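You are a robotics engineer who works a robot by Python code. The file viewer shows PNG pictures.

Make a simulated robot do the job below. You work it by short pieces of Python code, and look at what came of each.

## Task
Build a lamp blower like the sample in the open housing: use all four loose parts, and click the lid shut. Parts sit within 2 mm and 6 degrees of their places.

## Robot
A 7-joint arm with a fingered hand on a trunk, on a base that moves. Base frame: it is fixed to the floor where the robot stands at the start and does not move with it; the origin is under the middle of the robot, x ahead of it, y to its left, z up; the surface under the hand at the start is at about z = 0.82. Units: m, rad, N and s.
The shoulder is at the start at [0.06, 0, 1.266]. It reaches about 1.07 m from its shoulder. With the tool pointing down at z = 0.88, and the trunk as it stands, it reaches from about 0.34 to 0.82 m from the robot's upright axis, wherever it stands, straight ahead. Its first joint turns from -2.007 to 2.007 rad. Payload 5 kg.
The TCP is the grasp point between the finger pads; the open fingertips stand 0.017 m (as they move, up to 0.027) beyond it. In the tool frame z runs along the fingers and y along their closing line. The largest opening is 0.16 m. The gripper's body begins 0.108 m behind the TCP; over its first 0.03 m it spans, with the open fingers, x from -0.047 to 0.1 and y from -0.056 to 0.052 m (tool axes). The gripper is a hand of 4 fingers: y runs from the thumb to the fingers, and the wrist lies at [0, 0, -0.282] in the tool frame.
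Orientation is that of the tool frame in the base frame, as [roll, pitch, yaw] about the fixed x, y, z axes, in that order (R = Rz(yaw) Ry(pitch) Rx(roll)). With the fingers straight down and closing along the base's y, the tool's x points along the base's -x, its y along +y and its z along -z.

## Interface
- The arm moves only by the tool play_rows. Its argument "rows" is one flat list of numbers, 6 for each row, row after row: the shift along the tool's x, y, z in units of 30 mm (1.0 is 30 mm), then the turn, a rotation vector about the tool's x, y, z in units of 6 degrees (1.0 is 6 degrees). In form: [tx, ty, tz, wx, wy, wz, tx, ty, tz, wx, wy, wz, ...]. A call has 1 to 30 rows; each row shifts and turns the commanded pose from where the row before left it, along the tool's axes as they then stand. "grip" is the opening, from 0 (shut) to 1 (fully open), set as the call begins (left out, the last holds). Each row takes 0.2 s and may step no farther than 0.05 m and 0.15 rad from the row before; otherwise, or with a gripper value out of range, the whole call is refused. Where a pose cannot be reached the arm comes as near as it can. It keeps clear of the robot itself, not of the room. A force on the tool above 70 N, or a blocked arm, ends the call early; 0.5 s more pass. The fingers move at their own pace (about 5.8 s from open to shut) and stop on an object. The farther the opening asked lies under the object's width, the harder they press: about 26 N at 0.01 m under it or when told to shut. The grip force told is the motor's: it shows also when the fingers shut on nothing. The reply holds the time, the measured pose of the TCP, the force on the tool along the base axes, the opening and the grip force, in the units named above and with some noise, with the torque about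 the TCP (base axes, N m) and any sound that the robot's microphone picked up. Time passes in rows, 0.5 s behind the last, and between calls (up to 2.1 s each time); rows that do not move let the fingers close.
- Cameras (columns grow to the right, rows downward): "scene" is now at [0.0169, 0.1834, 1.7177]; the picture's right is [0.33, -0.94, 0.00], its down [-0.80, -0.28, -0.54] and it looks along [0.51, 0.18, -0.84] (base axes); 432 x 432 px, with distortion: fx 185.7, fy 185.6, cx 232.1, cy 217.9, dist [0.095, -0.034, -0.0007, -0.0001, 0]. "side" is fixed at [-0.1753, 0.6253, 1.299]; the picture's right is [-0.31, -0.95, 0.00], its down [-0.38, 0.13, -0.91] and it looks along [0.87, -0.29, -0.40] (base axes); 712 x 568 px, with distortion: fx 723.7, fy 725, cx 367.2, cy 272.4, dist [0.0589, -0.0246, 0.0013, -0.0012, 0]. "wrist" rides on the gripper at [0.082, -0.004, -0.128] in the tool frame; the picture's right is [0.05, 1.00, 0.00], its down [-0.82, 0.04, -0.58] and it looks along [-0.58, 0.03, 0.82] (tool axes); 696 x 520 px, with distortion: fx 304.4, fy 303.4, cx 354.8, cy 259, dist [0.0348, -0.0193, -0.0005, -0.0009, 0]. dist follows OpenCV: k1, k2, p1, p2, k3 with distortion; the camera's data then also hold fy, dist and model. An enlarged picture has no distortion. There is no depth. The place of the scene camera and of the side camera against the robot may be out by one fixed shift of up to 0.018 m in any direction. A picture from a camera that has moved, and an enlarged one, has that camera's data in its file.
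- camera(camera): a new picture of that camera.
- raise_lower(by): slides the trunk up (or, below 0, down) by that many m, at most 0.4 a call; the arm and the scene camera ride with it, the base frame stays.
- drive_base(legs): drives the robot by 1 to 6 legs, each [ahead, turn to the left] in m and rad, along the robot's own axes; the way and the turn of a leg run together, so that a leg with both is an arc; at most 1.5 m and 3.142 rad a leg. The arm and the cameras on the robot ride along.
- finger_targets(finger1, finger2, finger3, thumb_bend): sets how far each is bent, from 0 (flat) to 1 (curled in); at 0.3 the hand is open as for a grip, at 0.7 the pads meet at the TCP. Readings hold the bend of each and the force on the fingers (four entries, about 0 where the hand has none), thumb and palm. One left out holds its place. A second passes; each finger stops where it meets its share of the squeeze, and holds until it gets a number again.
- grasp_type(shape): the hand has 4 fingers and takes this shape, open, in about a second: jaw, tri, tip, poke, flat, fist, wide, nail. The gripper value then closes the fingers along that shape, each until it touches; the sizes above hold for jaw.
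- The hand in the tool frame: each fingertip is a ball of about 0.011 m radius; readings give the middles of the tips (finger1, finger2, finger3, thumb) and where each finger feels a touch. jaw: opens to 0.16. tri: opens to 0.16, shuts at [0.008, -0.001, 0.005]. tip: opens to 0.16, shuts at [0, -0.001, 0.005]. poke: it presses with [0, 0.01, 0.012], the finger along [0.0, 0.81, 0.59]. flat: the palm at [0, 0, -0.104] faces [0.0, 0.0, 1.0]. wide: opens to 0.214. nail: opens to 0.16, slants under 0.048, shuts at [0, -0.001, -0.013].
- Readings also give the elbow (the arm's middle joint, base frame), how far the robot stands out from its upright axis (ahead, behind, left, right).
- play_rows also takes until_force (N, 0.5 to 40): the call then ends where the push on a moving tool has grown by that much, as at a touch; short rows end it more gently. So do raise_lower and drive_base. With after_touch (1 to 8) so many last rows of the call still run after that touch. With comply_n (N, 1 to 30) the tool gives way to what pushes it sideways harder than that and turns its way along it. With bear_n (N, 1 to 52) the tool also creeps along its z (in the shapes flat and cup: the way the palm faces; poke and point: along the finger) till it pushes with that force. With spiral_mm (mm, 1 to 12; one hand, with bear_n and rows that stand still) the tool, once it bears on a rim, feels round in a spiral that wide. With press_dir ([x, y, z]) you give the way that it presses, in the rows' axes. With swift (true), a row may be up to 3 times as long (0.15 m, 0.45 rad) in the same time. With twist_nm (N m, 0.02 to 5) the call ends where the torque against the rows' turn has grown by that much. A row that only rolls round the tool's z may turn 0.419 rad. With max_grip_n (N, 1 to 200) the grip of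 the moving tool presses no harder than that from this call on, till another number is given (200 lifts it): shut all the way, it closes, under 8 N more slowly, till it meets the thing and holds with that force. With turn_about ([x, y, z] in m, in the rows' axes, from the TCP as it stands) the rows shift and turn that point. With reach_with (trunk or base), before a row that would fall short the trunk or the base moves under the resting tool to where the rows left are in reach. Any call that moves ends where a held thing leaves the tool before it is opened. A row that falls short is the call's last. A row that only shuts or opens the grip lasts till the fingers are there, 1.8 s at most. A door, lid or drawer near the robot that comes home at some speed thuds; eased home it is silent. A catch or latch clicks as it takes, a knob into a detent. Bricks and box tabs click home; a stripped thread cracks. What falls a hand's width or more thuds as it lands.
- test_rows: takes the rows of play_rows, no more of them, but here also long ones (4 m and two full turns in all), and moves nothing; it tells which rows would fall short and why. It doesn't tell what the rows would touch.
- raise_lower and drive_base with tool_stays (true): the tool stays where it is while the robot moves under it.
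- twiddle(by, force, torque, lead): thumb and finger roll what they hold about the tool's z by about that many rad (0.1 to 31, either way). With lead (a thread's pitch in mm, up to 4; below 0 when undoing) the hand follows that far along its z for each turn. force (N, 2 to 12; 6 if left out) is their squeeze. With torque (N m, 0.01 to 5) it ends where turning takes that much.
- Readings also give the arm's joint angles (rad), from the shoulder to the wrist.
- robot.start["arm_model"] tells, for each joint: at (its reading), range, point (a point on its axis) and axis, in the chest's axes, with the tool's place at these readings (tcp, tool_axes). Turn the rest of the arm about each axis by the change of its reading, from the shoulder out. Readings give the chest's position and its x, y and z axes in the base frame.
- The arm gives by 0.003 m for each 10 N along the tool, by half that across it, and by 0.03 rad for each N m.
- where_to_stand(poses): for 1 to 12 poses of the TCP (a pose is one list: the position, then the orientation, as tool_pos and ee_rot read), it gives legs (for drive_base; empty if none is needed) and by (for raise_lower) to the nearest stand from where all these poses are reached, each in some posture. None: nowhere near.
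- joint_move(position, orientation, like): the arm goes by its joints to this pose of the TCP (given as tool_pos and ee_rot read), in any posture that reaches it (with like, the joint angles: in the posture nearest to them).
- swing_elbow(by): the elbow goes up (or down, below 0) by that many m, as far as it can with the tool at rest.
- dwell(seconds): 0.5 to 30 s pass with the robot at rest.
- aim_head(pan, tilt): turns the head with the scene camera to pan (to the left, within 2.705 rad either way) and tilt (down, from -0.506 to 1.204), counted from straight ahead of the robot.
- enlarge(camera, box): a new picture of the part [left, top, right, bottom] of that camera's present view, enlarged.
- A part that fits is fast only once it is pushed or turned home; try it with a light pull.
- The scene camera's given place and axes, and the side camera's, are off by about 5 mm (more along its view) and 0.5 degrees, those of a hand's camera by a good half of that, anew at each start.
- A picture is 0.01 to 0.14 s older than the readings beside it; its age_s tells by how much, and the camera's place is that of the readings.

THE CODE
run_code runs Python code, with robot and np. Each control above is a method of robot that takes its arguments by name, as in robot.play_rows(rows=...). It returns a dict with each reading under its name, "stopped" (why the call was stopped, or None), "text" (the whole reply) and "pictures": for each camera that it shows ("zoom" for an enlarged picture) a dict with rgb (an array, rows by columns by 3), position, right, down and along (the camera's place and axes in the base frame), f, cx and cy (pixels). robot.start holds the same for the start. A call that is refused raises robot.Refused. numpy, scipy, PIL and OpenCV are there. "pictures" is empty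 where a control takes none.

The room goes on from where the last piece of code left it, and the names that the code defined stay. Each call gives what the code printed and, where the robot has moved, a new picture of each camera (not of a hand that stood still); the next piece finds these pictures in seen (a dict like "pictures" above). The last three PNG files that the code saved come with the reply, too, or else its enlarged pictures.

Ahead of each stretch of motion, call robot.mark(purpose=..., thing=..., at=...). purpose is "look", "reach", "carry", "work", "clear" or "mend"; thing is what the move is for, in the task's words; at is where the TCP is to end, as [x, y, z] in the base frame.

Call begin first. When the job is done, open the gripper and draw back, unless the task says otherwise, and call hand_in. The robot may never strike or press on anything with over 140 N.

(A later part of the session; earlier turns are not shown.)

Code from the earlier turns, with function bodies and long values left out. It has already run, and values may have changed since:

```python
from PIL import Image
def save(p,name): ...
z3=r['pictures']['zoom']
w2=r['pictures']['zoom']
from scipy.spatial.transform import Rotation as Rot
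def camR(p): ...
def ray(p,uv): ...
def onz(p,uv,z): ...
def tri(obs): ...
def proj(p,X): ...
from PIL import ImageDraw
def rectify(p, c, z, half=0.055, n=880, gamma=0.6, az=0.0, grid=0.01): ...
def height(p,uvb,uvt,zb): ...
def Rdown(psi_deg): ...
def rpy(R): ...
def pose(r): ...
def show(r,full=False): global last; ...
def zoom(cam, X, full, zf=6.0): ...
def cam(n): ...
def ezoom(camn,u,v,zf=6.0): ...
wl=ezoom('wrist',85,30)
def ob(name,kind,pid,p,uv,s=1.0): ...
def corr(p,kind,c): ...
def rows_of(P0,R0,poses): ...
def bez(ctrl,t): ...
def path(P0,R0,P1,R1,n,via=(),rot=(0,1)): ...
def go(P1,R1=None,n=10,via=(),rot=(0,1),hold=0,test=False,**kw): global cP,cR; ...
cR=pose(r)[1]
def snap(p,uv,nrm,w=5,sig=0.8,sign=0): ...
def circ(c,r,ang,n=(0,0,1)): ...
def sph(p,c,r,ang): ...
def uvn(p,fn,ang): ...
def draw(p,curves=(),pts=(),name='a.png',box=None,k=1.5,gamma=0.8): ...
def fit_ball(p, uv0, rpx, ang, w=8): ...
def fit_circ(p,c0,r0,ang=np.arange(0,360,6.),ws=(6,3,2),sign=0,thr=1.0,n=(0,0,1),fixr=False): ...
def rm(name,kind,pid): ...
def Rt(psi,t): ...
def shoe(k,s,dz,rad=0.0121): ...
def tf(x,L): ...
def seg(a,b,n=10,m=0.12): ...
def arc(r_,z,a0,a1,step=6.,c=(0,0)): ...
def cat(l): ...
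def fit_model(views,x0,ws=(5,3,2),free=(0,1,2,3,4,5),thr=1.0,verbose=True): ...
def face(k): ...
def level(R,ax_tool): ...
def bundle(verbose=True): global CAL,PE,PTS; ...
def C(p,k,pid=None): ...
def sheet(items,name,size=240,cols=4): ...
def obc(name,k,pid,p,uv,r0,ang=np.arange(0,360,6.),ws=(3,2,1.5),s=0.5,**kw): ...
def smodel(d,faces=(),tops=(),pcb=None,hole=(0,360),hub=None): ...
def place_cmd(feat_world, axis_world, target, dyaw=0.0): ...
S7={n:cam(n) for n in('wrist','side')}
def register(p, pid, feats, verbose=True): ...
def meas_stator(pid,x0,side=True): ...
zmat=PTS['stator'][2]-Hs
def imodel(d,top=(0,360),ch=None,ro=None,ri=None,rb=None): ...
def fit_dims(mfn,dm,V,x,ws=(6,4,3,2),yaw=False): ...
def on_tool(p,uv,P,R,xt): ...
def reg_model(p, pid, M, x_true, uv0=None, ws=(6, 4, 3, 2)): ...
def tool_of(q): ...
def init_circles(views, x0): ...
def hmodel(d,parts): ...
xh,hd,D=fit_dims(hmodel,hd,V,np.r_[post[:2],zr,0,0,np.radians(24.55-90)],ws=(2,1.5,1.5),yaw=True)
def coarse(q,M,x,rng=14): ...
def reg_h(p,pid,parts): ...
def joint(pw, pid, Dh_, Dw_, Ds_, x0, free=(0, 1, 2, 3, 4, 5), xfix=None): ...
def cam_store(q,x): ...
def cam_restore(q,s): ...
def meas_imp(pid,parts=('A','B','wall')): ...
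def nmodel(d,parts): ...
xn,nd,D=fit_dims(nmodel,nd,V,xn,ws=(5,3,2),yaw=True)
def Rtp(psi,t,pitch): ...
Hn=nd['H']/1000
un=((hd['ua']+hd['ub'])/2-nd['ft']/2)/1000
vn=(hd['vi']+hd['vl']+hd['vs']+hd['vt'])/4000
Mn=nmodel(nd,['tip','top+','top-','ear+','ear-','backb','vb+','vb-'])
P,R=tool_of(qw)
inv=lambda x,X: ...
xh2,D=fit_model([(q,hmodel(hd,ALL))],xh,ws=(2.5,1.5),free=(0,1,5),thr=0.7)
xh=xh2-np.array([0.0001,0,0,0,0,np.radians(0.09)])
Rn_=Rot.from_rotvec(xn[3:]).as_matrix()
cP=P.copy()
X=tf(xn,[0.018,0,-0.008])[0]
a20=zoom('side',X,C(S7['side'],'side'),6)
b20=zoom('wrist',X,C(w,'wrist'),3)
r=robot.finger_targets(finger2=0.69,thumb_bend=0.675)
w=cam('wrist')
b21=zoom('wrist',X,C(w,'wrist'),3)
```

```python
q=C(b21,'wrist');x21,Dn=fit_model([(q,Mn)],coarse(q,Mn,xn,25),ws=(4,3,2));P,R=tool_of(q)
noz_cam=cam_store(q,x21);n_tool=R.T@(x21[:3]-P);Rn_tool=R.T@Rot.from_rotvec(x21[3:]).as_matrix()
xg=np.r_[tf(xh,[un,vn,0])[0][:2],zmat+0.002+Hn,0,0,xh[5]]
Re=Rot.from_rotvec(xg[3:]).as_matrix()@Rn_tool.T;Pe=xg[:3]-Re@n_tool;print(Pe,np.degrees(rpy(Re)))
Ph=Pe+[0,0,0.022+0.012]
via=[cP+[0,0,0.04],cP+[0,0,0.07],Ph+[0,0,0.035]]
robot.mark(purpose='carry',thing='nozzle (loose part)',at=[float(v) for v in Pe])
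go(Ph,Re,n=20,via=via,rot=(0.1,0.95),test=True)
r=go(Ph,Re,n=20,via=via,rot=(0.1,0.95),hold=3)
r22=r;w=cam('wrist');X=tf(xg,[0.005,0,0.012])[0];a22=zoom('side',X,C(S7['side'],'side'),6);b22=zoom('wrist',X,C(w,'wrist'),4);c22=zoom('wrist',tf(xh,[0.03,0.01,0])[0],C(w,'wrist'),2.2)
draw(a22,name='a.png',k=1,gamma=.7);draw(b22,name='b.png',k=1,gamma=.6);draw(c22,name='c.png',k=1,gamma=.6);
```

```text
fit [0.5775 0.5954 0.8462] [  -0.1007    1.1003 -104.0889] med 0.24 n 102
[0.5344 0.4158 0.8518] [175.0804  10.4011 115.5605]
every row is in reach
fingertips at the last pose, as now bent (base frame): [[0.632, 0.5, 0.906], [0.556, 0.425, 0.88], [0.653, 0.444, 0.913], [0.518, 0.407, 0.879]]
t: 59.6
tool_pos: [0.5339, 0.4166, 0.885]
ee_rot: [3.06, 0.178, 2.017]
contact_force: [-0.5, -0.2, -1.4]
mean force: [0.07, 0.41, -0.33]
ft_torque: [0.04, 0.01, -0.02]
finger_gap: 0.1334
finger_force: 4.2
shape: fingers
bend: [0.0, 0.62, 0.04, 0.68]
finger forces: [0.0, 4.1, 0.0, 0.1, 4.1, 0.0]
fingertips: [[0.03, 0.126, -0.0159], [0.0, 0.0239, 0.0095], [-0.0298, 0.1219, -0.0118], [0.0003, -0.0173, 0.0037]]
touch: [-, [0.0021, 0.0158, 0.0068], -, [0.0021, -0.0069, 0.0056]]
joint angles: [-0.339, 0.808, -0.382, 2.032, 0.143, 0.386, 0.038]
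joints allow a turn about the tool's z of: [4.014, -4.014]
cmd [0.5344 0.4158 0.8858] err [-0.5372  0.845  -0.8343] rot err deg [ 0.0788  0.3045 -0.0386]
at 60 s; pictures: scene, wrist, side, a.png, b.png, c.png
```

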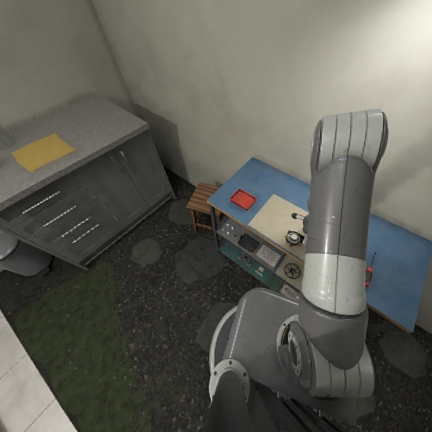

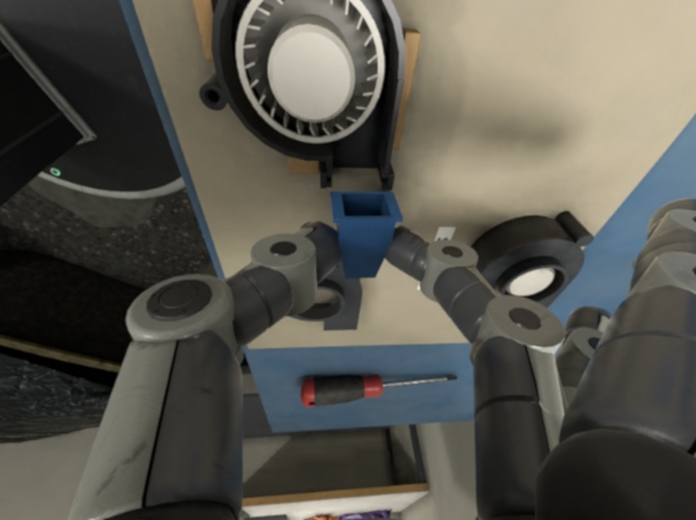

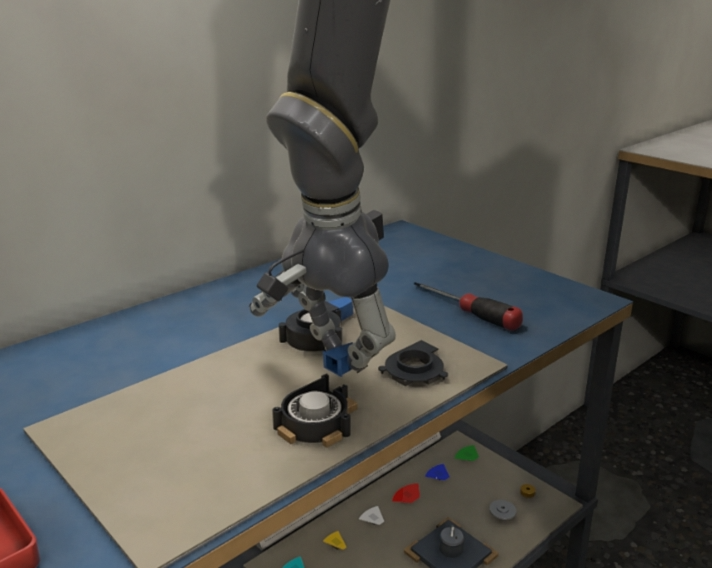

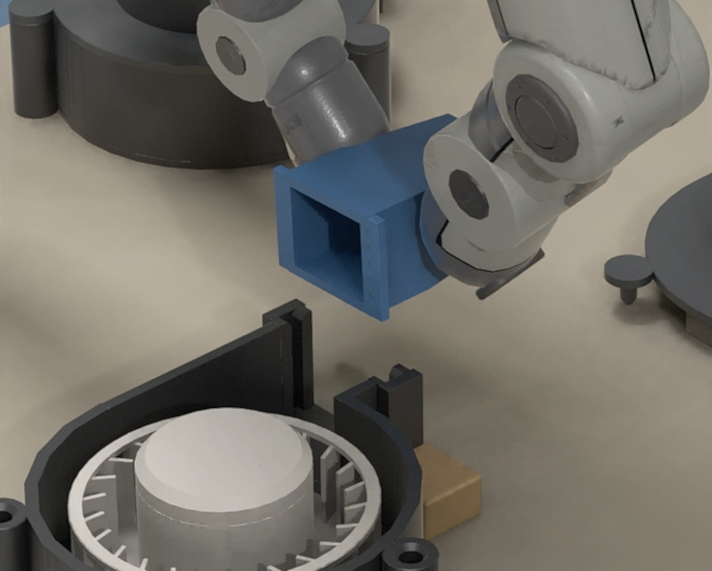

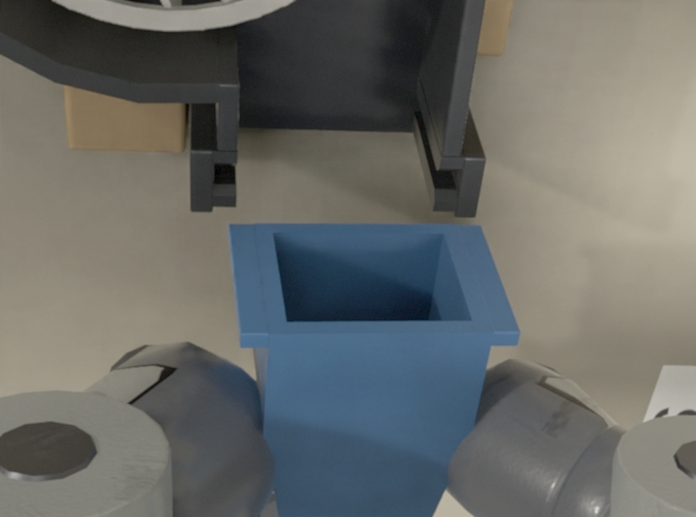

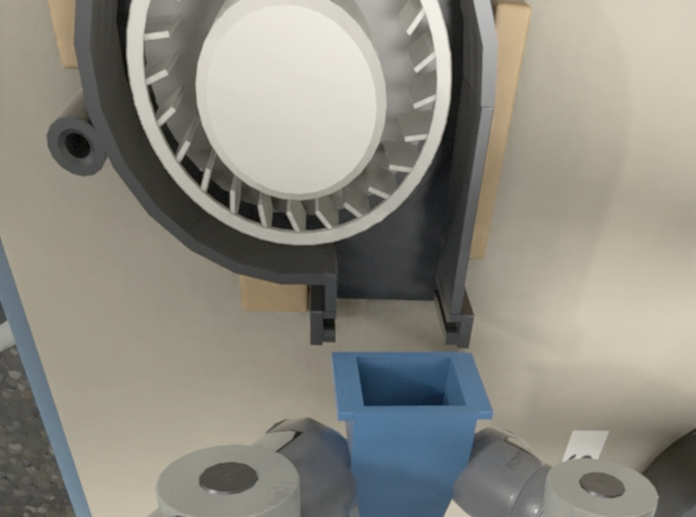

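```python
Mns=nmodel(nd,['back','backb','vb+','vb-','vf-','ear+','ear-','top+']);Mns=cat([Mns,seg([0.004,-nd['bw']/1000,-Hn],[0.014,-nd['bw']/1000,-Hn],8),seg([0.003,-nd['bw']/1000,0],[0.013,-nd['bw']/1000,0],8)])
def meas_noz(pid,dz,Mw_=None,Ms_=None,parts=('B','wall','up','lo')):
    global noz_cam
    Mw_=Mw_ or Mn;Ms_=Ms_ or Mns
    w=cam('wrist');qf=C(w,'wrist')
    a=zoom('side',tf(xg,[0.005,0,dz/2-0.005])[0],C(S7['side'],'side'),6);b=zoom('wrist',tf(xg,[0.008,0,dz-0.008])[0],qf,4);c=zoom('wrist',tf(xh,[0.03,0.0,0])[0],qf,2.4)
    Mh,Dh=reg_h(c,pid,parts);qw=C(b,'wrist',pid);qs=C(a,'side')
    Mh2=hmodel(hd,('up','lo'));_,Dh2=fit_model([(qw,Mh2)],xh,ws=(2.5,2),free=(0,1),thr=0.6,verbose=False)
    x=cam_restore(qw,noz_cam)
    xa,Dw=fit_model([(qw,Mw_)],coarse(qw,Mw_,x,20),ws=(5,3,2,2))
    xs,Ds=fit_model([(qs,Ms_)],coarse(qs,Ms_,xa,8),ws=(2.5,2),free=(0,1),thr=0.7)
    x=joint(b,pid,Dh+Dh2,Dw,Ds,xs);qw=C(b,'wrist',pid);noz_cam=cam_store(qw,x)
    Rg_=Rot.from_rotvec(xg[3:])
    print('flange bottom in slot frame',inv(np.r_[xg[:2],xh[2],xg[3:]],tf(x,[0,0,-Hn])[0])*1000,'rot',np.degrees((Rg_.inv()*Rot.from_rotvec(x[3:])).as_rotvec()),'in cam',noz_cam[0]*1000)
    draw(qw,[proj(qw,tf(x,Mw_[0])),proj(qw,tf(xh,Mh2[0]))],[],'a.png',k=1.4,gamma=.6);draw(qs,[proj(qs,tf(x,Ms_[0])),proj(qs,tf(xh,Mh2[0]))],[],'b.png',k=2,gamma=.7,box=(150,80,600,480));return x
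x22=meas_noz(22,0.034)
```

```text
fit [0.4905 0.4653 0.8494] [  0.       0.     -65.0278] med 0.28 n 118
cam shift [-0.2031  1.3961  1.2703]
fit [0.5308 0.4359 0.884 ] [ -2.3162   1.1114 -65.3786] med 0.22 n 101
fit [0.5309 0.436  0.884 ] [ -2.3162   1.1114 -65.3786] med 0.22 n 118
joint cam [ 0.5972 -0.3252 -1.839  -1.6576 -0.2135  0.4211] med 0.23 [0.5307 0.436  0.8841] [ -2.309    0.9905 -65.4113]
flange bottom in slot frame [-0.432   1.2373 11.8005] rot [-2.347  -0.3841 -0.3932] in cam [  6.0412 -17.5667 132.5467]
at 60 s; pictures: a.png, b.png
```

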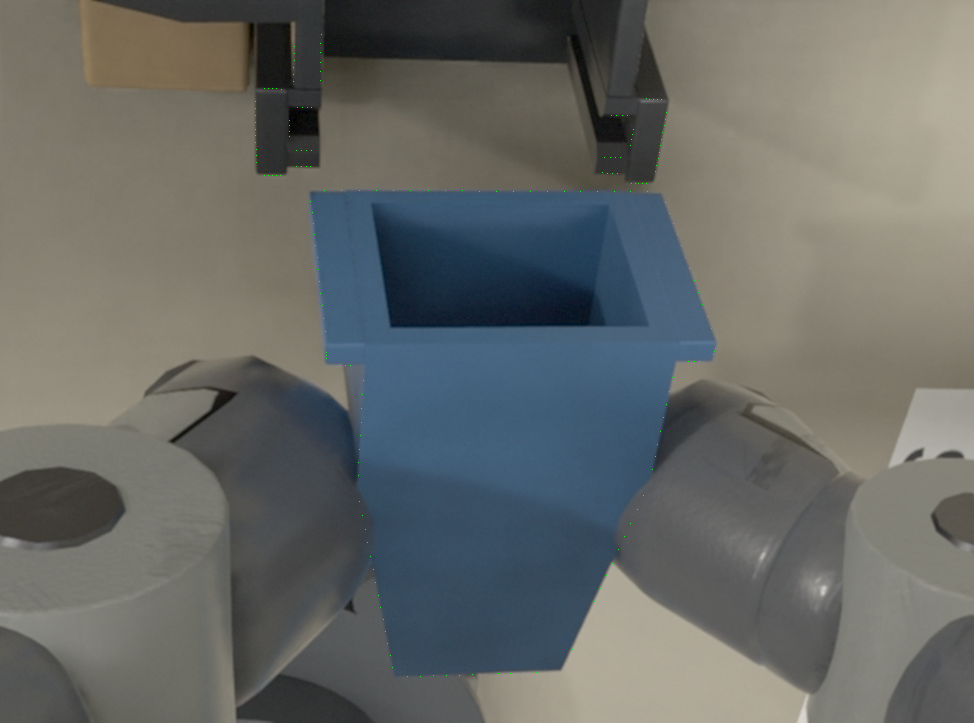

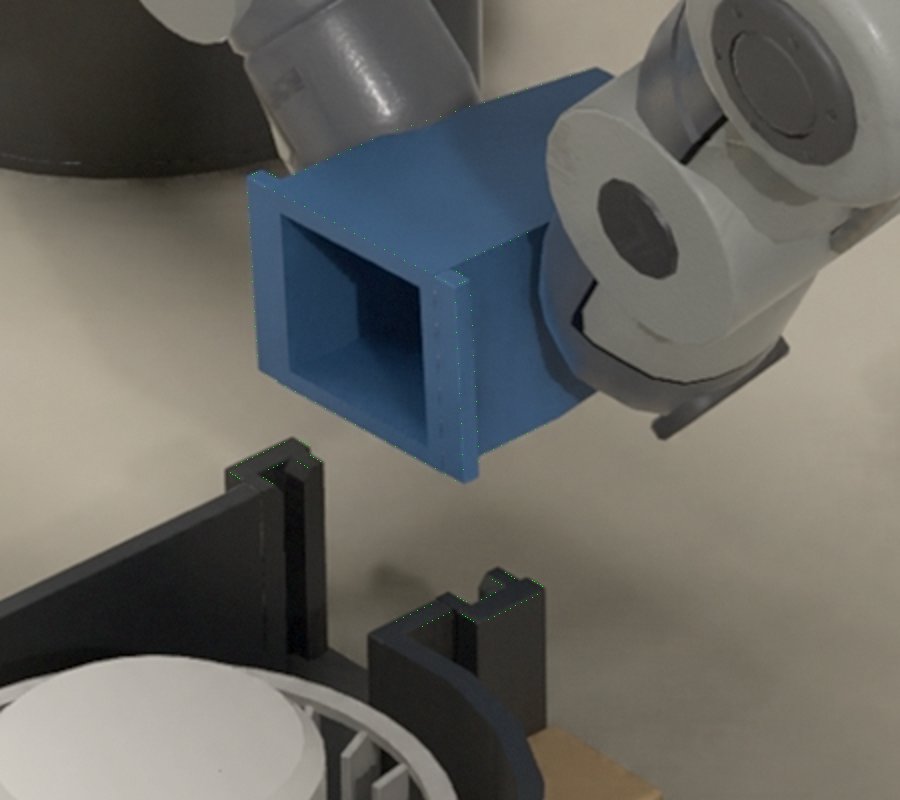

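```python
def cmd_for(x,xt):
    dR=Rot.from_rotvec(xt[3:]).as_matrix()@Rot.from_rotvec(x[3:]).as_matrix().T
    return xt[:3]+dR@(cP-x[:3]),dR@cR
xt=xg.copy();xt[2]=xh[2]+Hn+0.002
Pn,Rn=cmd_for(x22,xt)
r=go(Pn,Rn,n=6,hold=3)
x23=meas_noz(23,0.024)
```

```text
t: 61.5
tool_pos: [0.5321, 0.4139, 0.875]
ee_rot: [3.012, 0.172, 2.012]
contact_force: [-0.6, 0.1, 0.0]
mean force: [0.04, -0.05, -0.24]
ft_torque: [0.0, -0.01, -0.01]
finger_gap: 0.1334
finger_force: 3.8
shape: fingers
bend: [0.0, 0.62, 0.04, 0.68]
finger forces: [0.0, 4.2, 0.1, 0.1, 4.0, 0.0]
fingertips: [[0.03, 0.126, -0.0159], [0.0, 0.0239, 0.0095], [-0.0298, 0.1219, -0.0118], [0.0003, -0.0173, 0.0037]]
touch: [-, [0.0013, 0.0161, 0.0066], -, [0.0016, -0.0071, 0.0049]]
joint angles: [-0.342, 0.819, -0.372, 2.068, 0.182, 0.283, 0.07]
joints allow a turn about the tool's z of: [4.014, -4.189]
cmd [0.5328 0.4143 0.8757] err [-0.7397 -0.4272 -0.7075] rot err deg [ 0.217  -0.0244 -0.2306]
fit [0.4896 0.4669 0.8494] [  0.       0.     -65.0278] med 0.23 n 99
cam shift [ 0.6915 -0.1631  1.2825]
fit [0.5293 0.435  0.8745] [  0.2845   0.0843 -65.2889] med 0.26 n 98
fit [0.5293 0.435  0.8745] [  0.2845   0.0843 -65.2889] med 0.25 n 115
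joint cam [ 0.6356  0.9267 -0.546  -2.1998 -0.2158  1.0751] med 0.21 [0.5292 0.435  0.8745] [  0.1489  -0.0791 -65.3981]
flange bottom in slot frame [-0.2523  0.3995  2.1695] rot [ 0.1591  0.0127 -0.3704] in cam [  6.0751 -17.5758 132.5482]
at 62 s; pictures: scene, wrist, side, a.png, b.png
```

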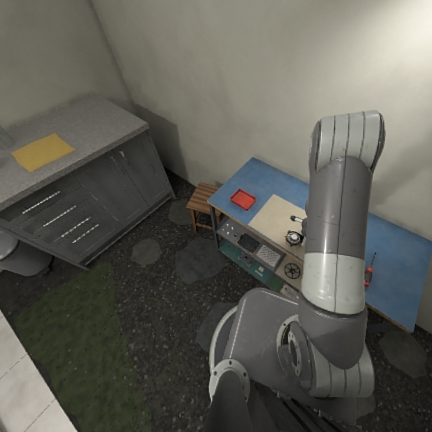

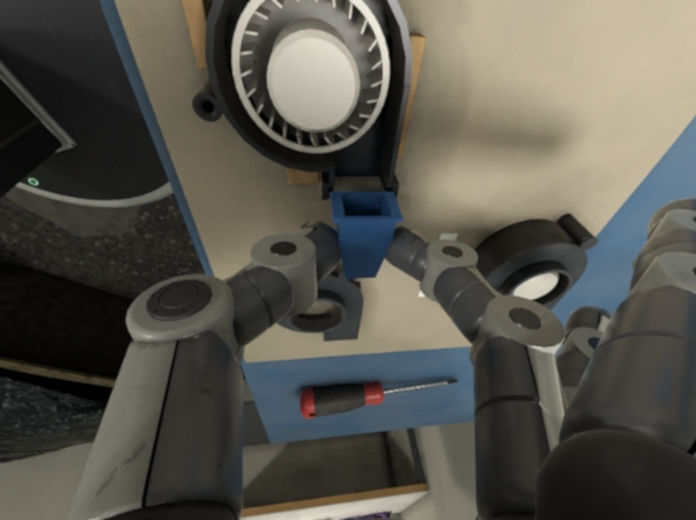

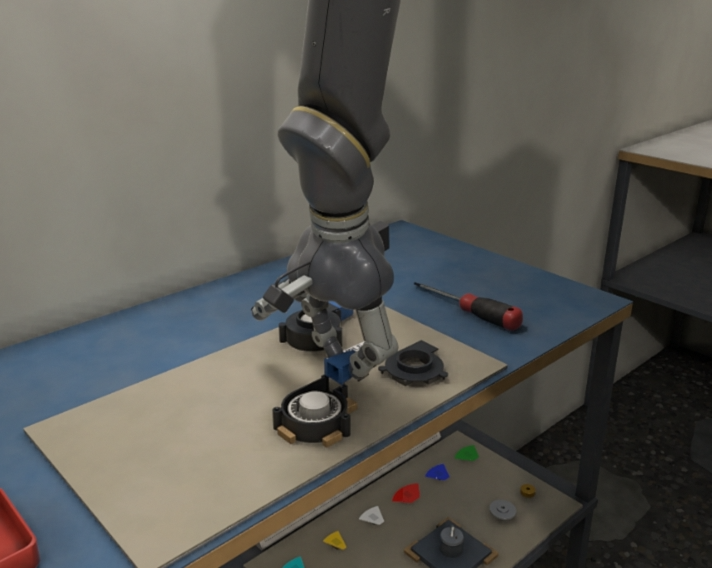

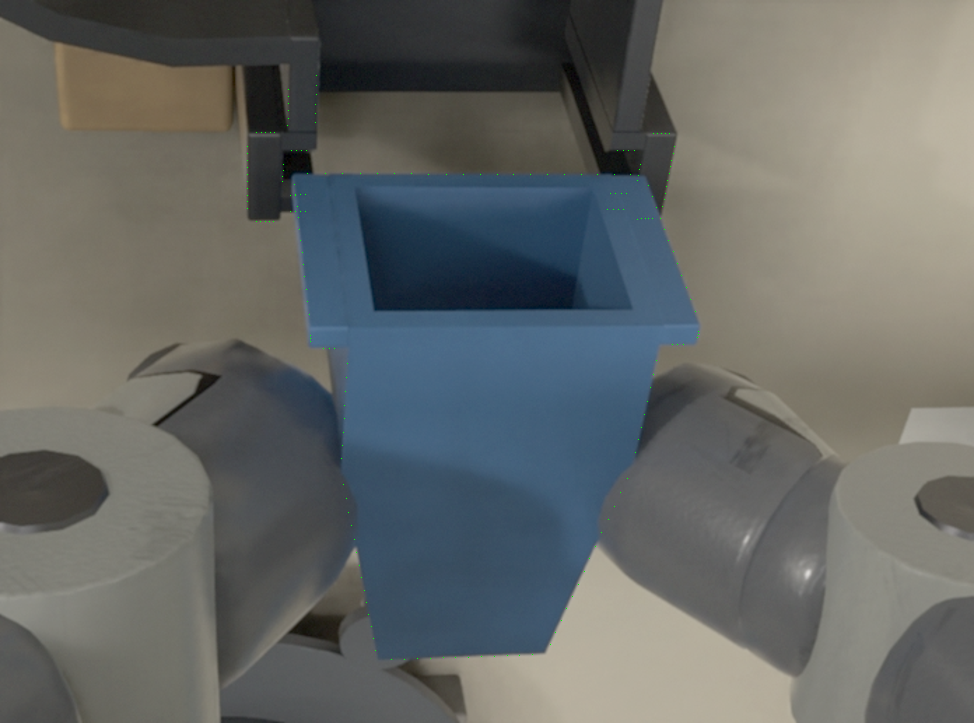

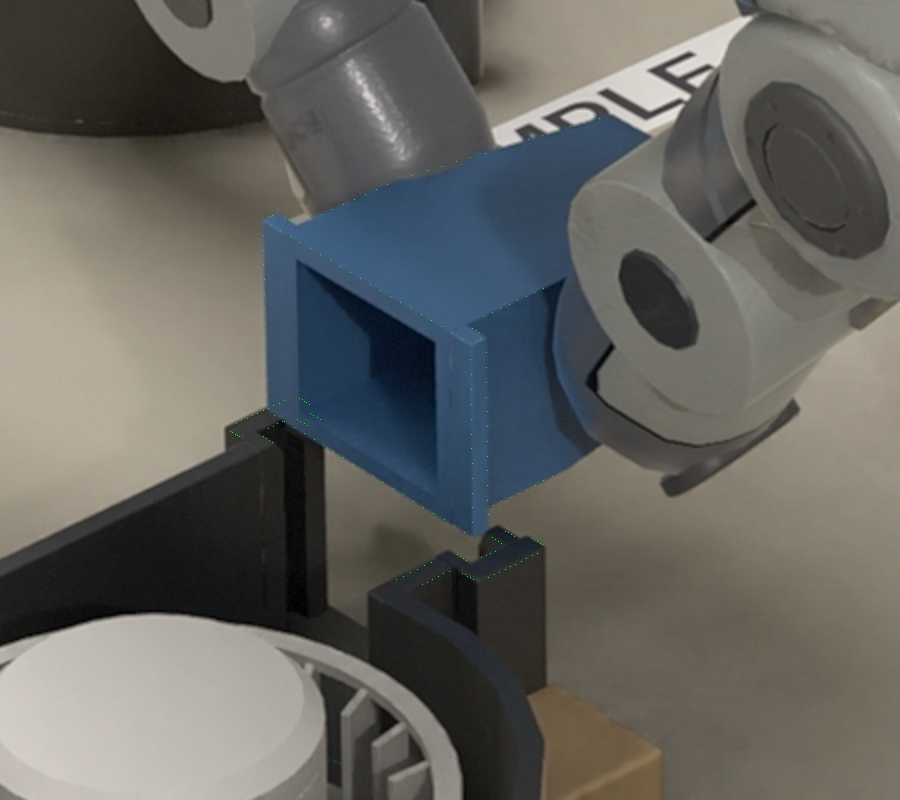

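```python
def insert(Pn,Rn,dzs,nlat=2,**kw):
    # sideways correction in the first rows, then straight down by the steps dzs (mm)
    global cP,cR
    rv=Rot.from_matrix(cR.T@Rn).as_rotvec();ps=[];z=cP[2]
    for i,dz in enumerate(dzs):
        a=min(1,(i+1)/nlat);z-=dz/1000;ps.append((np.r_[cP[:2]+a*(Pn-cP)[:2],z],cR@Rot.from_rotvec(rv*a).as_matrix()))
    r=robot.play_rows(rows=rows_of(cP,cR,ps),**kw);show(r)
    cP,cR=ps[-1]
    if r['stopped']: cP=np.r_[cP[:2],r['tool_pos'][2]]
    print('cmd',cP,r['stopped']);return r
Pn,Rn=cmd_for(x23,xg)
dzs=[0.15,0.25,0.4,0.6,0.7,0.8,1,1.2,1.5,1.8,2,2,2,2,2,1.8,1.4,1,0.8,0.6,0.5,0.4];print(sum(dzs))
r=insert(Pn,Rn,dzs,until_force=2.5)
Mn2=nmodel(nd,['back','tip','top+','top-','ear+','ear-','backb']);Mns2=nmodel(nd,['back','ear+','ear-','top+'])
x24=meas_noz(24,0.004,Mn2,Mns2)
```

```text
24.9
t: 66.7
tool_pos: [0.5335, 0.4141, 0.8508]
ee_rot: [3.012, 0.173, 2.021]
contact_force: [0.1, 0.2, 1.7]
ft_torque: [0.01, -0.04, 0.04]
finger_gap: 0.1333
finger_force: 4.2
shape: fingers
bend: [0.0, 0.62, 0.04, 0.68]
finger forces: [0.1, 4.2, 0.0, 0.0, 4.2, 0.0]
fingertips: [[0.03, 0.126, -0.0159], [0.0, 0.0239, 0.0095], [-0.0298, 0.1219, -0.0118], [0.0003, -0.0173, 0.0037]]
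touch: [-, [0.0026, 0.0166, 0.0071], -, [0.002, -0.0066, 0.0041]]
joint angles: [-0.314, 0.874, -0.34, 2.049, 0.201, 0.23, 0.075]
joints allow a turn about the tool's z of: [4.014, -4.189]
stopped in row 22: the force on the tool changed by as much as was asked; the commanded pose now lies on the row's line, as far along as the tool got
cmd [0.5328 0.414  0.8508] stopped in row 22: the force on the tool changed by as much as was asked; the commanded pose now lies on the row's line, as far along as the tool got
fit [0.4914 0.4664 0.8502] [  0.       0.     -65.0278] med 0.43 n 77
cam shift [-1.0876  0.267   0.4393]
fit [0.5298 0.4336 0.8494] [  0.0833  -1.1007 -64.2412] med 0.17 n 68
fit [0.5303 0.4336 0.8502] [  0.0833  -1.1007 -64.2412] med 0.02 n 43
joint cam [-0.589  -0.0681 -0.8718  0.8513 -2.3035  3.0364] med 0.34 [0.5291 0.4344 0.8508] [ -0.2339  -1.3754 -64.4485]
flange bottom in slot frame [  0.6486   0.1682 -21.4926] rot [ 0.5139 -1.2188  0.5762] in cam [  6.1941 -16.7502 131.8383]
at 67 s; pictures: scene, wrist, side, a.png, b.png
```

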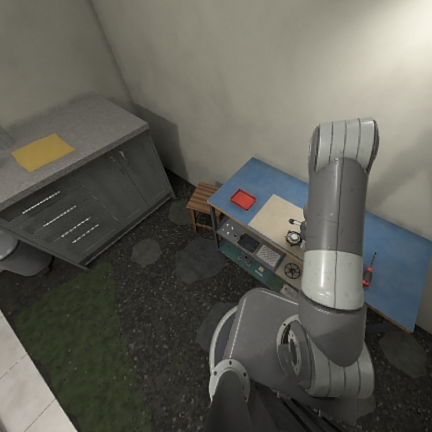

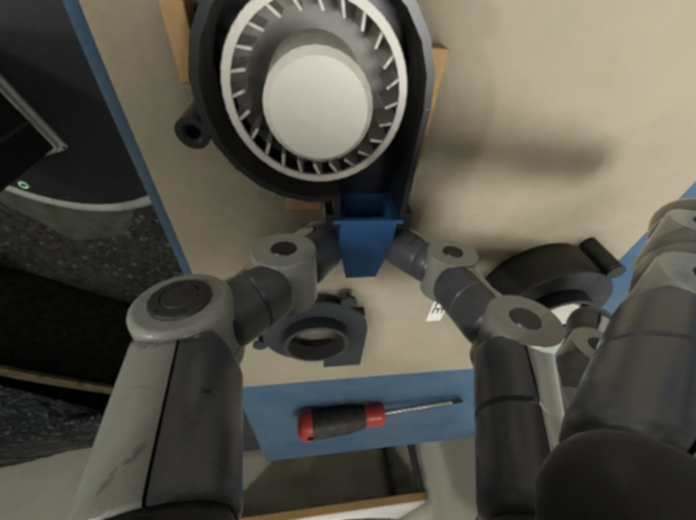

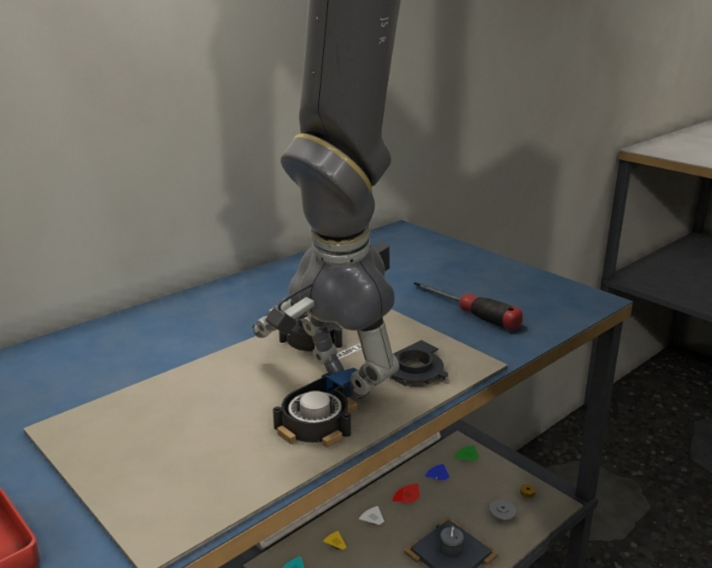

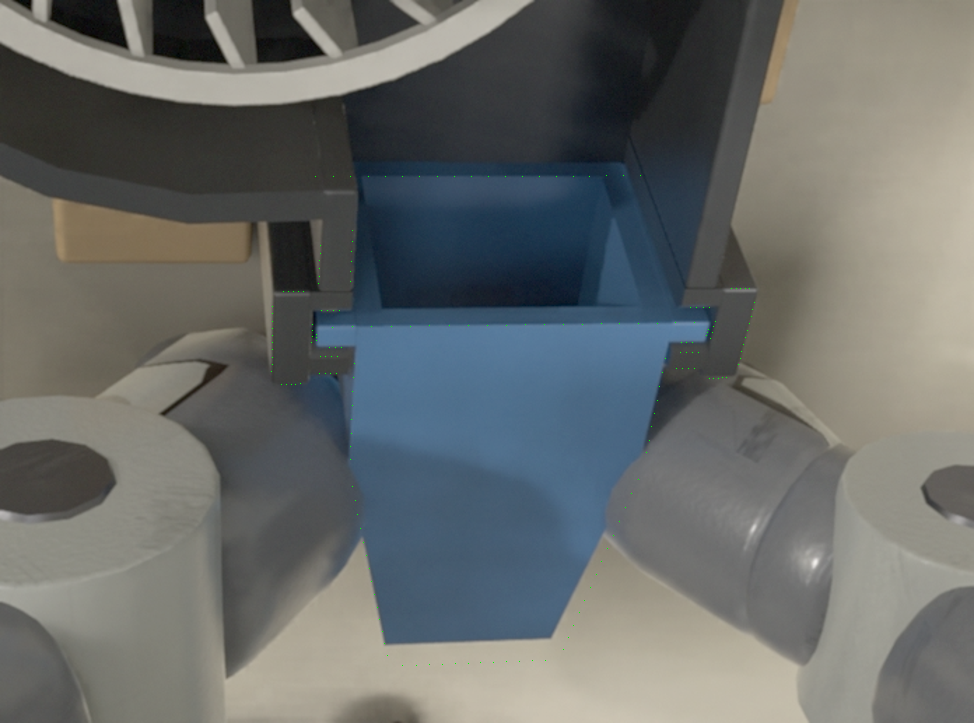

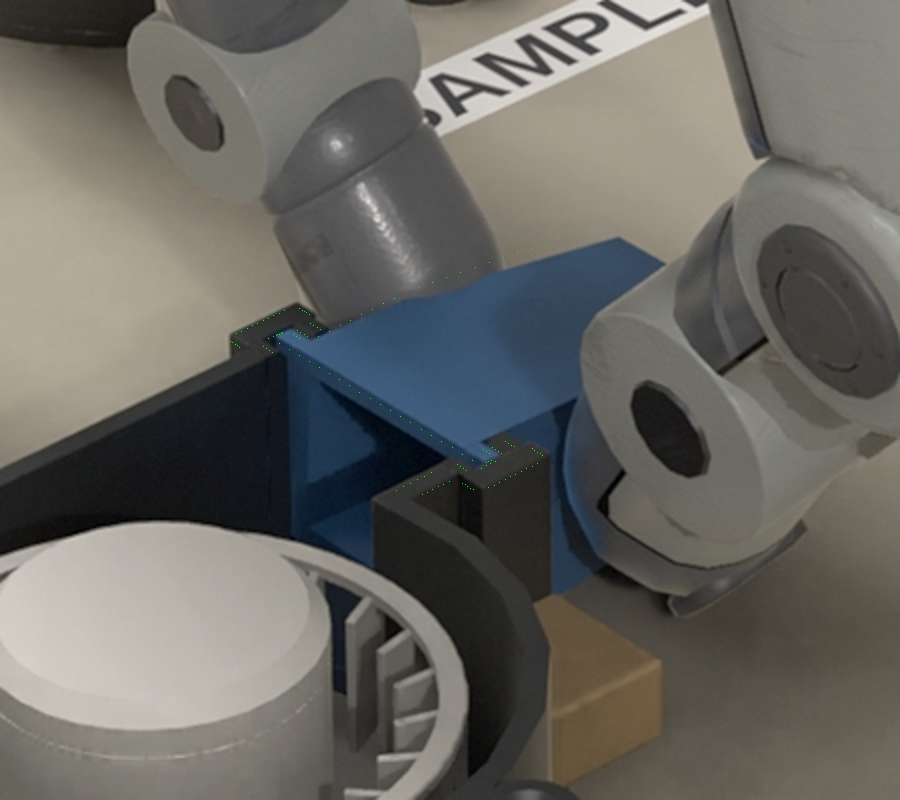

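```python
wl2=ezoom('wrist',315,327,5.5)
ld=dict(R=36.9,co=22.0,ci=19.3,hc=9.5,Au=-35.8,Av=20.6,Bu=10.75,Bv=-40.05,re=5.05,ue=51.5,v1=37.0,v0=6.0)
def lmodel(d,co=None,ci=None,R=None,cb=None,parts=()):
    d={k:v/1000 for k,v in d.items()};l=[]
    for a,rr,z in((co,'co',d['hc']),(ci,'ci',d['hc']),(R,'R',0),(cb,'co',0)):
        if a is None: continue
        for aa in (a if isinstance(a,list) else [a]): l.append(arc(d[rr],z,*aa,step=4))
    S_=lambda u0,v0,u1,v1,n=12,m=.08:seg([u0,v0,0],[u1,v1,0],n,m)
    for p in parts:
        if isinstance(p,tuple): l.append(arc(d['re'],0,p[1],p[2],10,(d[p[0]+'u'],d[p[0]+'v'])))
        else: l.append(dict(top=S_(0,d['v1'],d['ue'],d['v1'],16),end=S_(d['ue'],d['v0'],d['ue'],d['v1']),low=S_(0.037,d['v0'],d['ue'],d['v0'],8))[p])
    return cat(l)
AB=PTS['lidA']-PTS['lidB'];yaw=np.arctan2(AB[1],AB[0])-np.arctan2(60.65,-46.55)
c=PTS['lidA']-Rot.from_rotvec([0,0,yaw]).apply([-0.0358,0.0206,0]);xl=np.r_[c,0,0,yaw];print(xl,np.degrees(yaw),np.linalg.norm(AB))
print('collar',tri([(C(z3,'side'),(353,243)),(C(w2,'wrist',0),(376,246))]))
V=[(C(z3,'side'),dict(co=(0,360),ci=(0,360),R=[(90,140),(170,275),(300,365)],parts=['top','end','low',('A',30,200),('B',-20,130)])),(C(w2,'wrist',0),dict(co=(0,360),ci=(0,360),R=[(90,142),(160,278),(295,365)],parts=['top','end','low',('A',20,290),('B',150,420)]))]
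xl,ld,D=fit_dims(lmodel,ld,V,xl,ws=(5,3,2,1.5),yaw=True)
for (p,kw,e,n,ok),nm in zip(D,('a.png','b.png')): draw(p,[proj(p,tf(xl,lmodel(ld,**kw)[0]))],[e[ok]],nm,k=2,gamma=.55,box=(100,40,600,490))
q=C(z3,'side')
for nm,uv in(('A',(147,346)),('B',(538,383))):
    E=tf(xl,[ld[nm+'u']/1000,ld[nm+'v']/1000,0])[0];o,d_=ray(q,uv);t=np.dot(E[:2]-o[:2],d_[:2])/np.dot(d_[:2],d_[:2]);print('pin tip',(o+t*d_-E)*1000,(xl[2]-zmat)*1000)
draw(wl2,name='c.png',k=1.2,gamma=.6);
```

```text
[ 0.5567  0.322   0.8371  0.      0.     -1.1405] -65.34583540267371 0.07642131514202437
collar (array([0.5559, 0.3218, 0.8459]), [0.2, 0.2])
[ 0.5567  0.3218  0.837   0.      0.     -1.1413] -65.39370613437623 {'R': 36.83, 'co': 22.51, 'ci': 19.84, 'hc': 9.03, 'Au': -35.76, 'Av': 20.72, 'Bu': 10.71, 'Bv': -39.93, 're': 5.23, 'ue': 51.91, 'v1': 36.99, 'v0': 5.97} 0.19754123109352487
pin tip [-0.0304 -0.0851 -9.5034] 10.406632248537884
pin tip [-0.0319 -0.0676 -9.4894] 10.406632248537884
at 67 s; pictures: a.png, b.png, c.png
```

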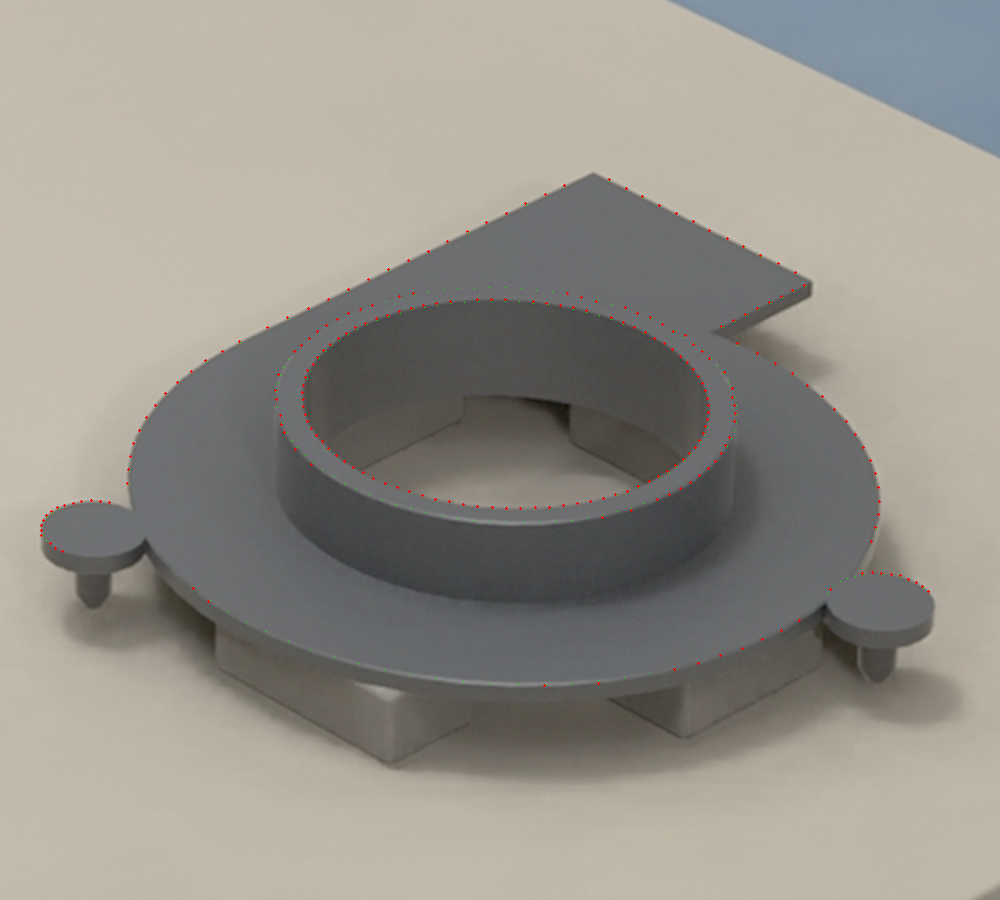

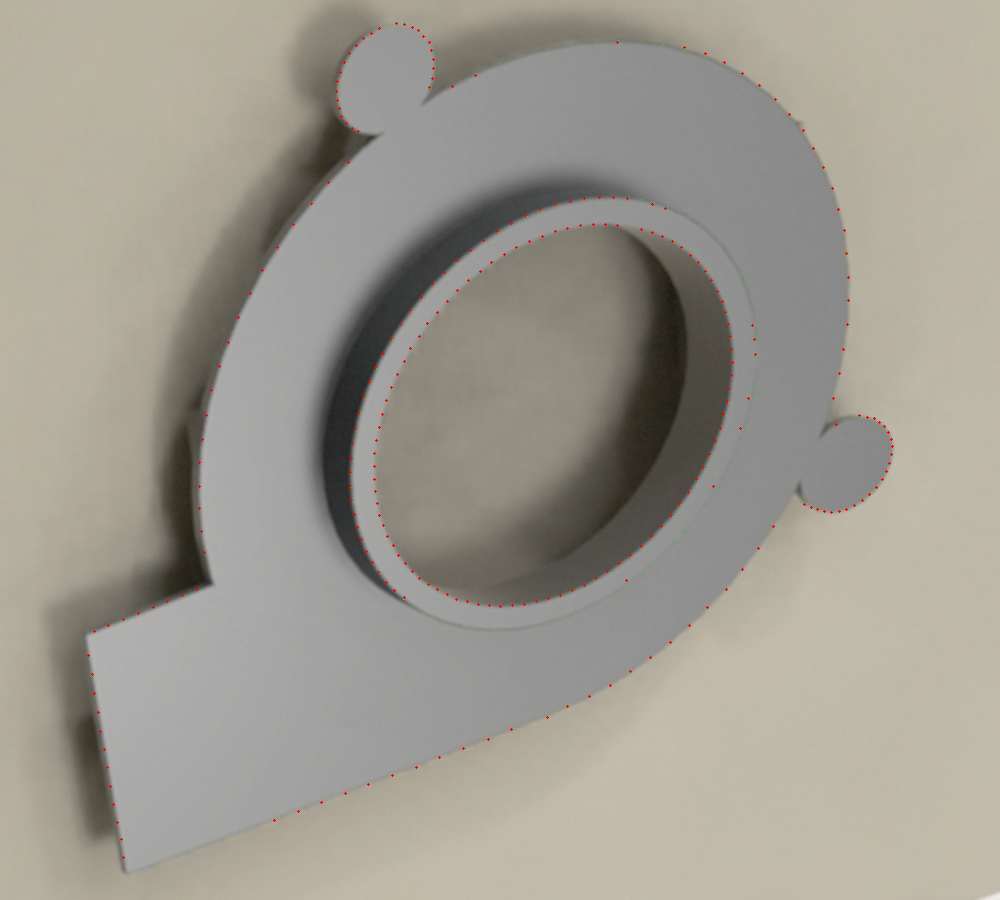

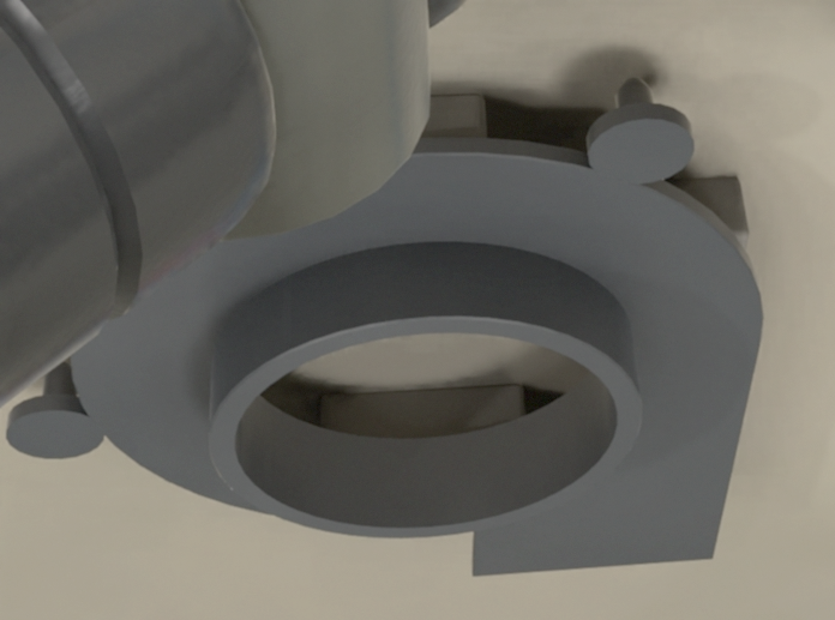

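```python
Ml2=lmodel(ld,co=(150,260),ci=(0,360),R=[(90,140),(160,185)],parts=['top','end','low',('A',0,360),('B',0,360)])
q=C(wl2,'wrist');x,D=fit_model([(q,Ml2)],coarse(q,Ml2,xl,20),ws=(3,2),free=(0,1,2));joint(wl2,25,D,[],[],xl,free=(),xfix=xl)
I=Image.new('RGB',(1200,1200))
for i,q in enumerate([C(z3,'side'),C(wl2,'wrist',25),C(w2,'wrist',0),C(wl,'wrist',1)]):
    J=rectify(q,xl[:3],xl[2]-0.002,half=0.06,n=600,gamma=0.5,az=xl[5]+np.pi/2);d_=ImageDraw.Draw(J)
    for a,rr,rb in((127.5,48,12.7),(307.5,46,10.5)):
        u,v=rr*np.cos(np.radians(a))+4*np.cos(np.radians(37.5)),rr*np.sin(np.radians(a))+4*np.sin(np.radians(37.5));d_.ellipse((300+5*(u-rb),300-5*(v+rb),300+5*(u+rb),300-5*(v-rb)),outline=(255,0,0))
    I.paste(J,((i%2)*600,(i//2)*600))
I.save('a.png')
```

```text
fit [0.5573 0.3223 0.8364] [  0.       0.     -65.3937] med 0.38 n 213
joint cam [-1.2278  0.3182 -0.4011 -1.3417  2.4549  0.6913] med 0.33 [0.5567 0.3218 0.837 ] [  0.       0.     -65.3937]
at 67 s; pictures: a.png
```

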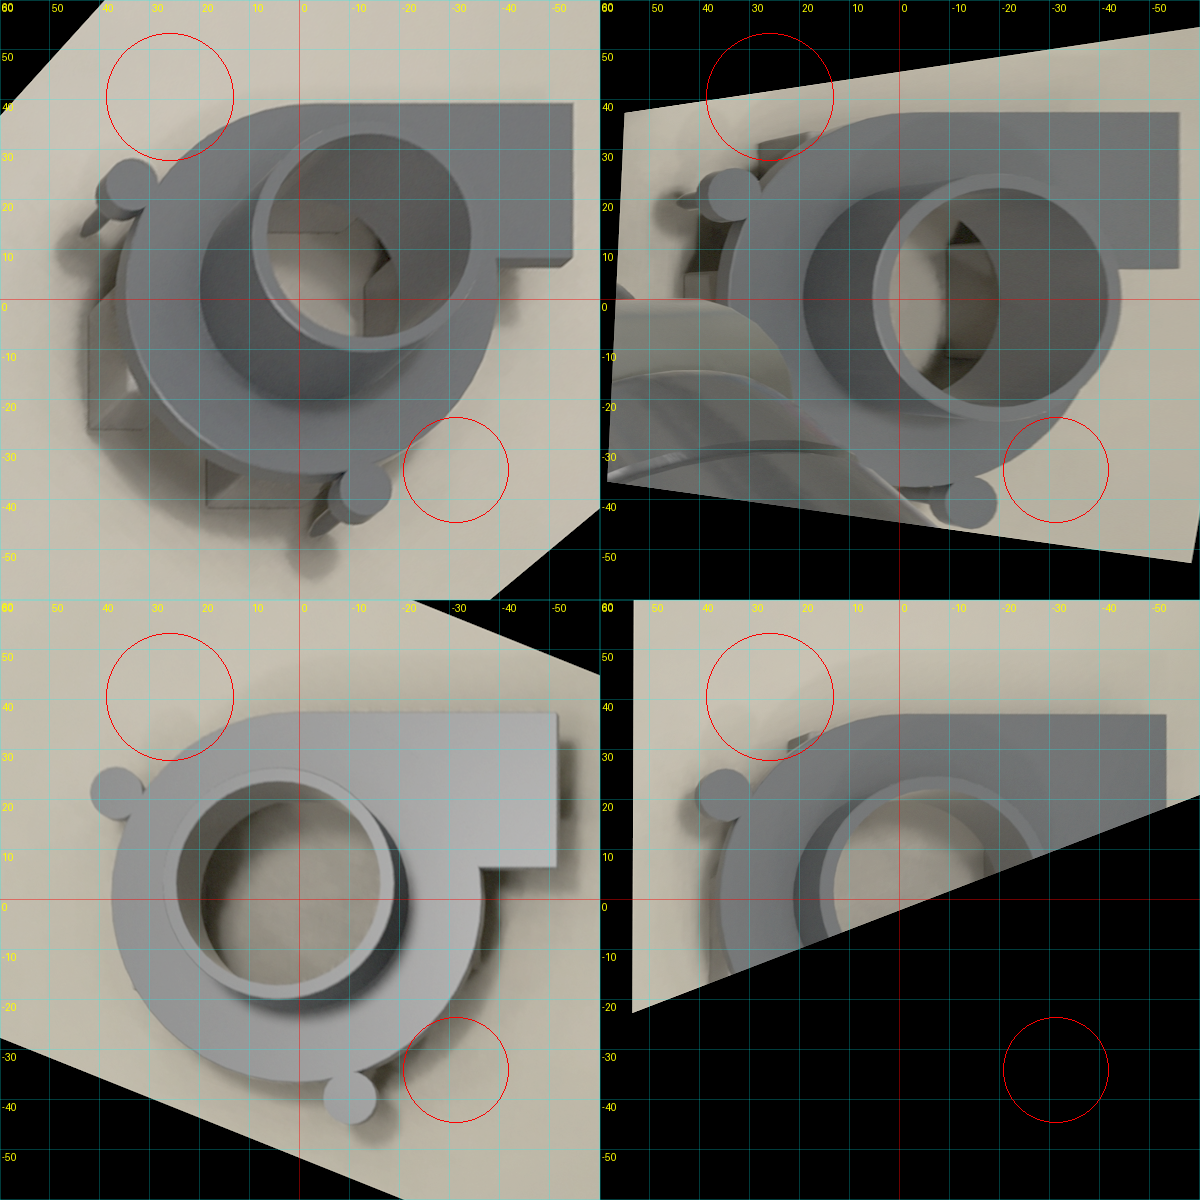

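```python
robot.mark(purpose='clear',thing='nozzle (loose part)',at=[float(v) for v in cP+[0,0,0.03]])
r=robot.finger_targets(finger2=0.58,thumb_bend=0.63);show(r)
psi=np.degrees(xl[5])+130-180;Rg=Rt(psi,0.5);Rd=Rdown(psi)
# tool x points away from the ears; the grip middle lies at tool y=-0.001
Pg=xl[:3]+Rd@np.array([0.004,0.001-0.001,0]);Pg[2]=zmat+0.0193;print(psi,Pg,inv(xl,Pg))
Ph=Pg+[0,0,0.045];via=[cP+[0,0,0.04],cP+[0,0,0.06],Ph+[0,0,0.02]]
for P,R in path(cP,cR,Ph,Rg,30,via,(0.12,1))[2::3]: print(P,'outer',(P+R@[0.03,0.125,-0.004]),(P+R@[-0.03,0.122,0]),'finger',(P+R@[0,0.05,0.02]),'thumb',(P+R@[0,-0.056,0.02]))
go(Ph,Rg,n=30,via=via,rot=(0.12,1),test=True)
w=cam('wrist');a=zoom('side',xg[:3],C(S7['side'],'side'),6);b=zoom('wrist',tf(xg,[0.008,0,-0.004])[0],C(w,'wrist'),3.5);draw(a,name='a.png',k=1,gamma=.7);draw(b,name='b.png',k=1,gamma=.6);
```

```text
t: 68.0
tool_pos: [0.5336, 0.4141, 0.8505]
ee_rot: [3.013, 0.173, 2.02]
contact_force: [0.4, 1.1, 0.4]
mean force: [0.04, -0.14, 0.38]
ft_torque: [0.02, -0.01, -0.04]
finger_gap: 0.1413
finger_force: 0.2
shape: fingers
bend: [0.0, 0.6, 0.01, 0.63]
finger forces: [0.0, 0.1, 0.1, 0.0, 0.0, 0.0]
fingertips: [[0.03, 0.126, -0.0159], [0.0007, 0.0297, 0.0055], [-0.0301, 0.1262, -0.0166], [0.0006, -0.0254, 0.0038]]
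joint angles: [-0.314, 0.876, -0.34, 2.049, 0.201, 0.23, 0.075]
-115.39370613437623 [0.5603 0.3201 0.8459] [0.0031 0.0026 0.0089]
[0.5328 0.414  0.8546] outer [0.6295 0.4976 0.8686] [0.6534 0.4427 0.8748] finger [0.5807 0.4346 0.8412] thumb [0.4871 0.3866 0.8282]
[0.5329 0.4137 0.8651] outer [0.6296 0.4973 0.8791] [0.6535 0.4424 0.8853] finger [0.5808 0.4343 0.8517] thumb [0.4872 0.3863 0.8387]
[0.5337 0.4107 0.8801] outer [0.649  0.4652 0.8968] [0.6575 0.4058 0.9014] finger [0.5855 0.4182 0.8674] thumb [0.4827 0.3972 0.8528]
[0.5371 0.3994 0.8942] outer [0.6641 0.4064 0.9132] [0.6497 0.3479 0.9153] finger [0.5881 0.3876 0.8819] thumb [0.4851 0.4069 0.8664]
[0.5424 0.3813 0.9017] outer [0.6611 0.3358 0.9209] [0.6244 0.288  0.9203] finger [0.5846 0.3505 0.8888] thumb [0.4983 0.4103 0.8742]
[0.548  0.362  0.9041] outer [0.638  0.2717 0.9212] [0.5852 0.2428 0.9184] finger [0.5745 0.3173 0.8898] thumb [0.5199 0.4074 0.8781]
[0.5533 0.3441 0.9033] outer [0.603  0.2262 0.9166] [0.5433 0.2192 0.9126] finger [0.5615 0.2934 0.8871] thumb [0.5444 0.3977 0.8792]
[0.5575 0.3297 0.8999] outer [0.5683 0.2019 0.9092] [0.5094 0.2137 0.9048] finger [0.5499 0.2795 0.882 ] thumb [0.5659 0.3842 0.8777]
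[0.56   0.3213 0.8945] outer [0.5434 0.1939 0.9007] [0.4884 0.218  0.8965] finger [0.542  0.2743 0.8753] thumb [0.5798 0.3733 0.8735]
[0.5603 0.3201 0.8909] outer [0.5338 0.1943 0.896 ] [0.4809 0.2227 0.892 ] finger [0.5388 0.2748 0.8713] thumb [0.5842 0.3705 0.8704]
every row is in reach
fingertips at the last pose, as now bent (base frame): [[0.534, 0.193, 0.908], [0.548, 0.293, 0.885], [0.48, 0.219, 0.908], [0.572, 0.343, 0.886]]
at 68 s; pictures: scene, wrist, side, a.png, b.png
```

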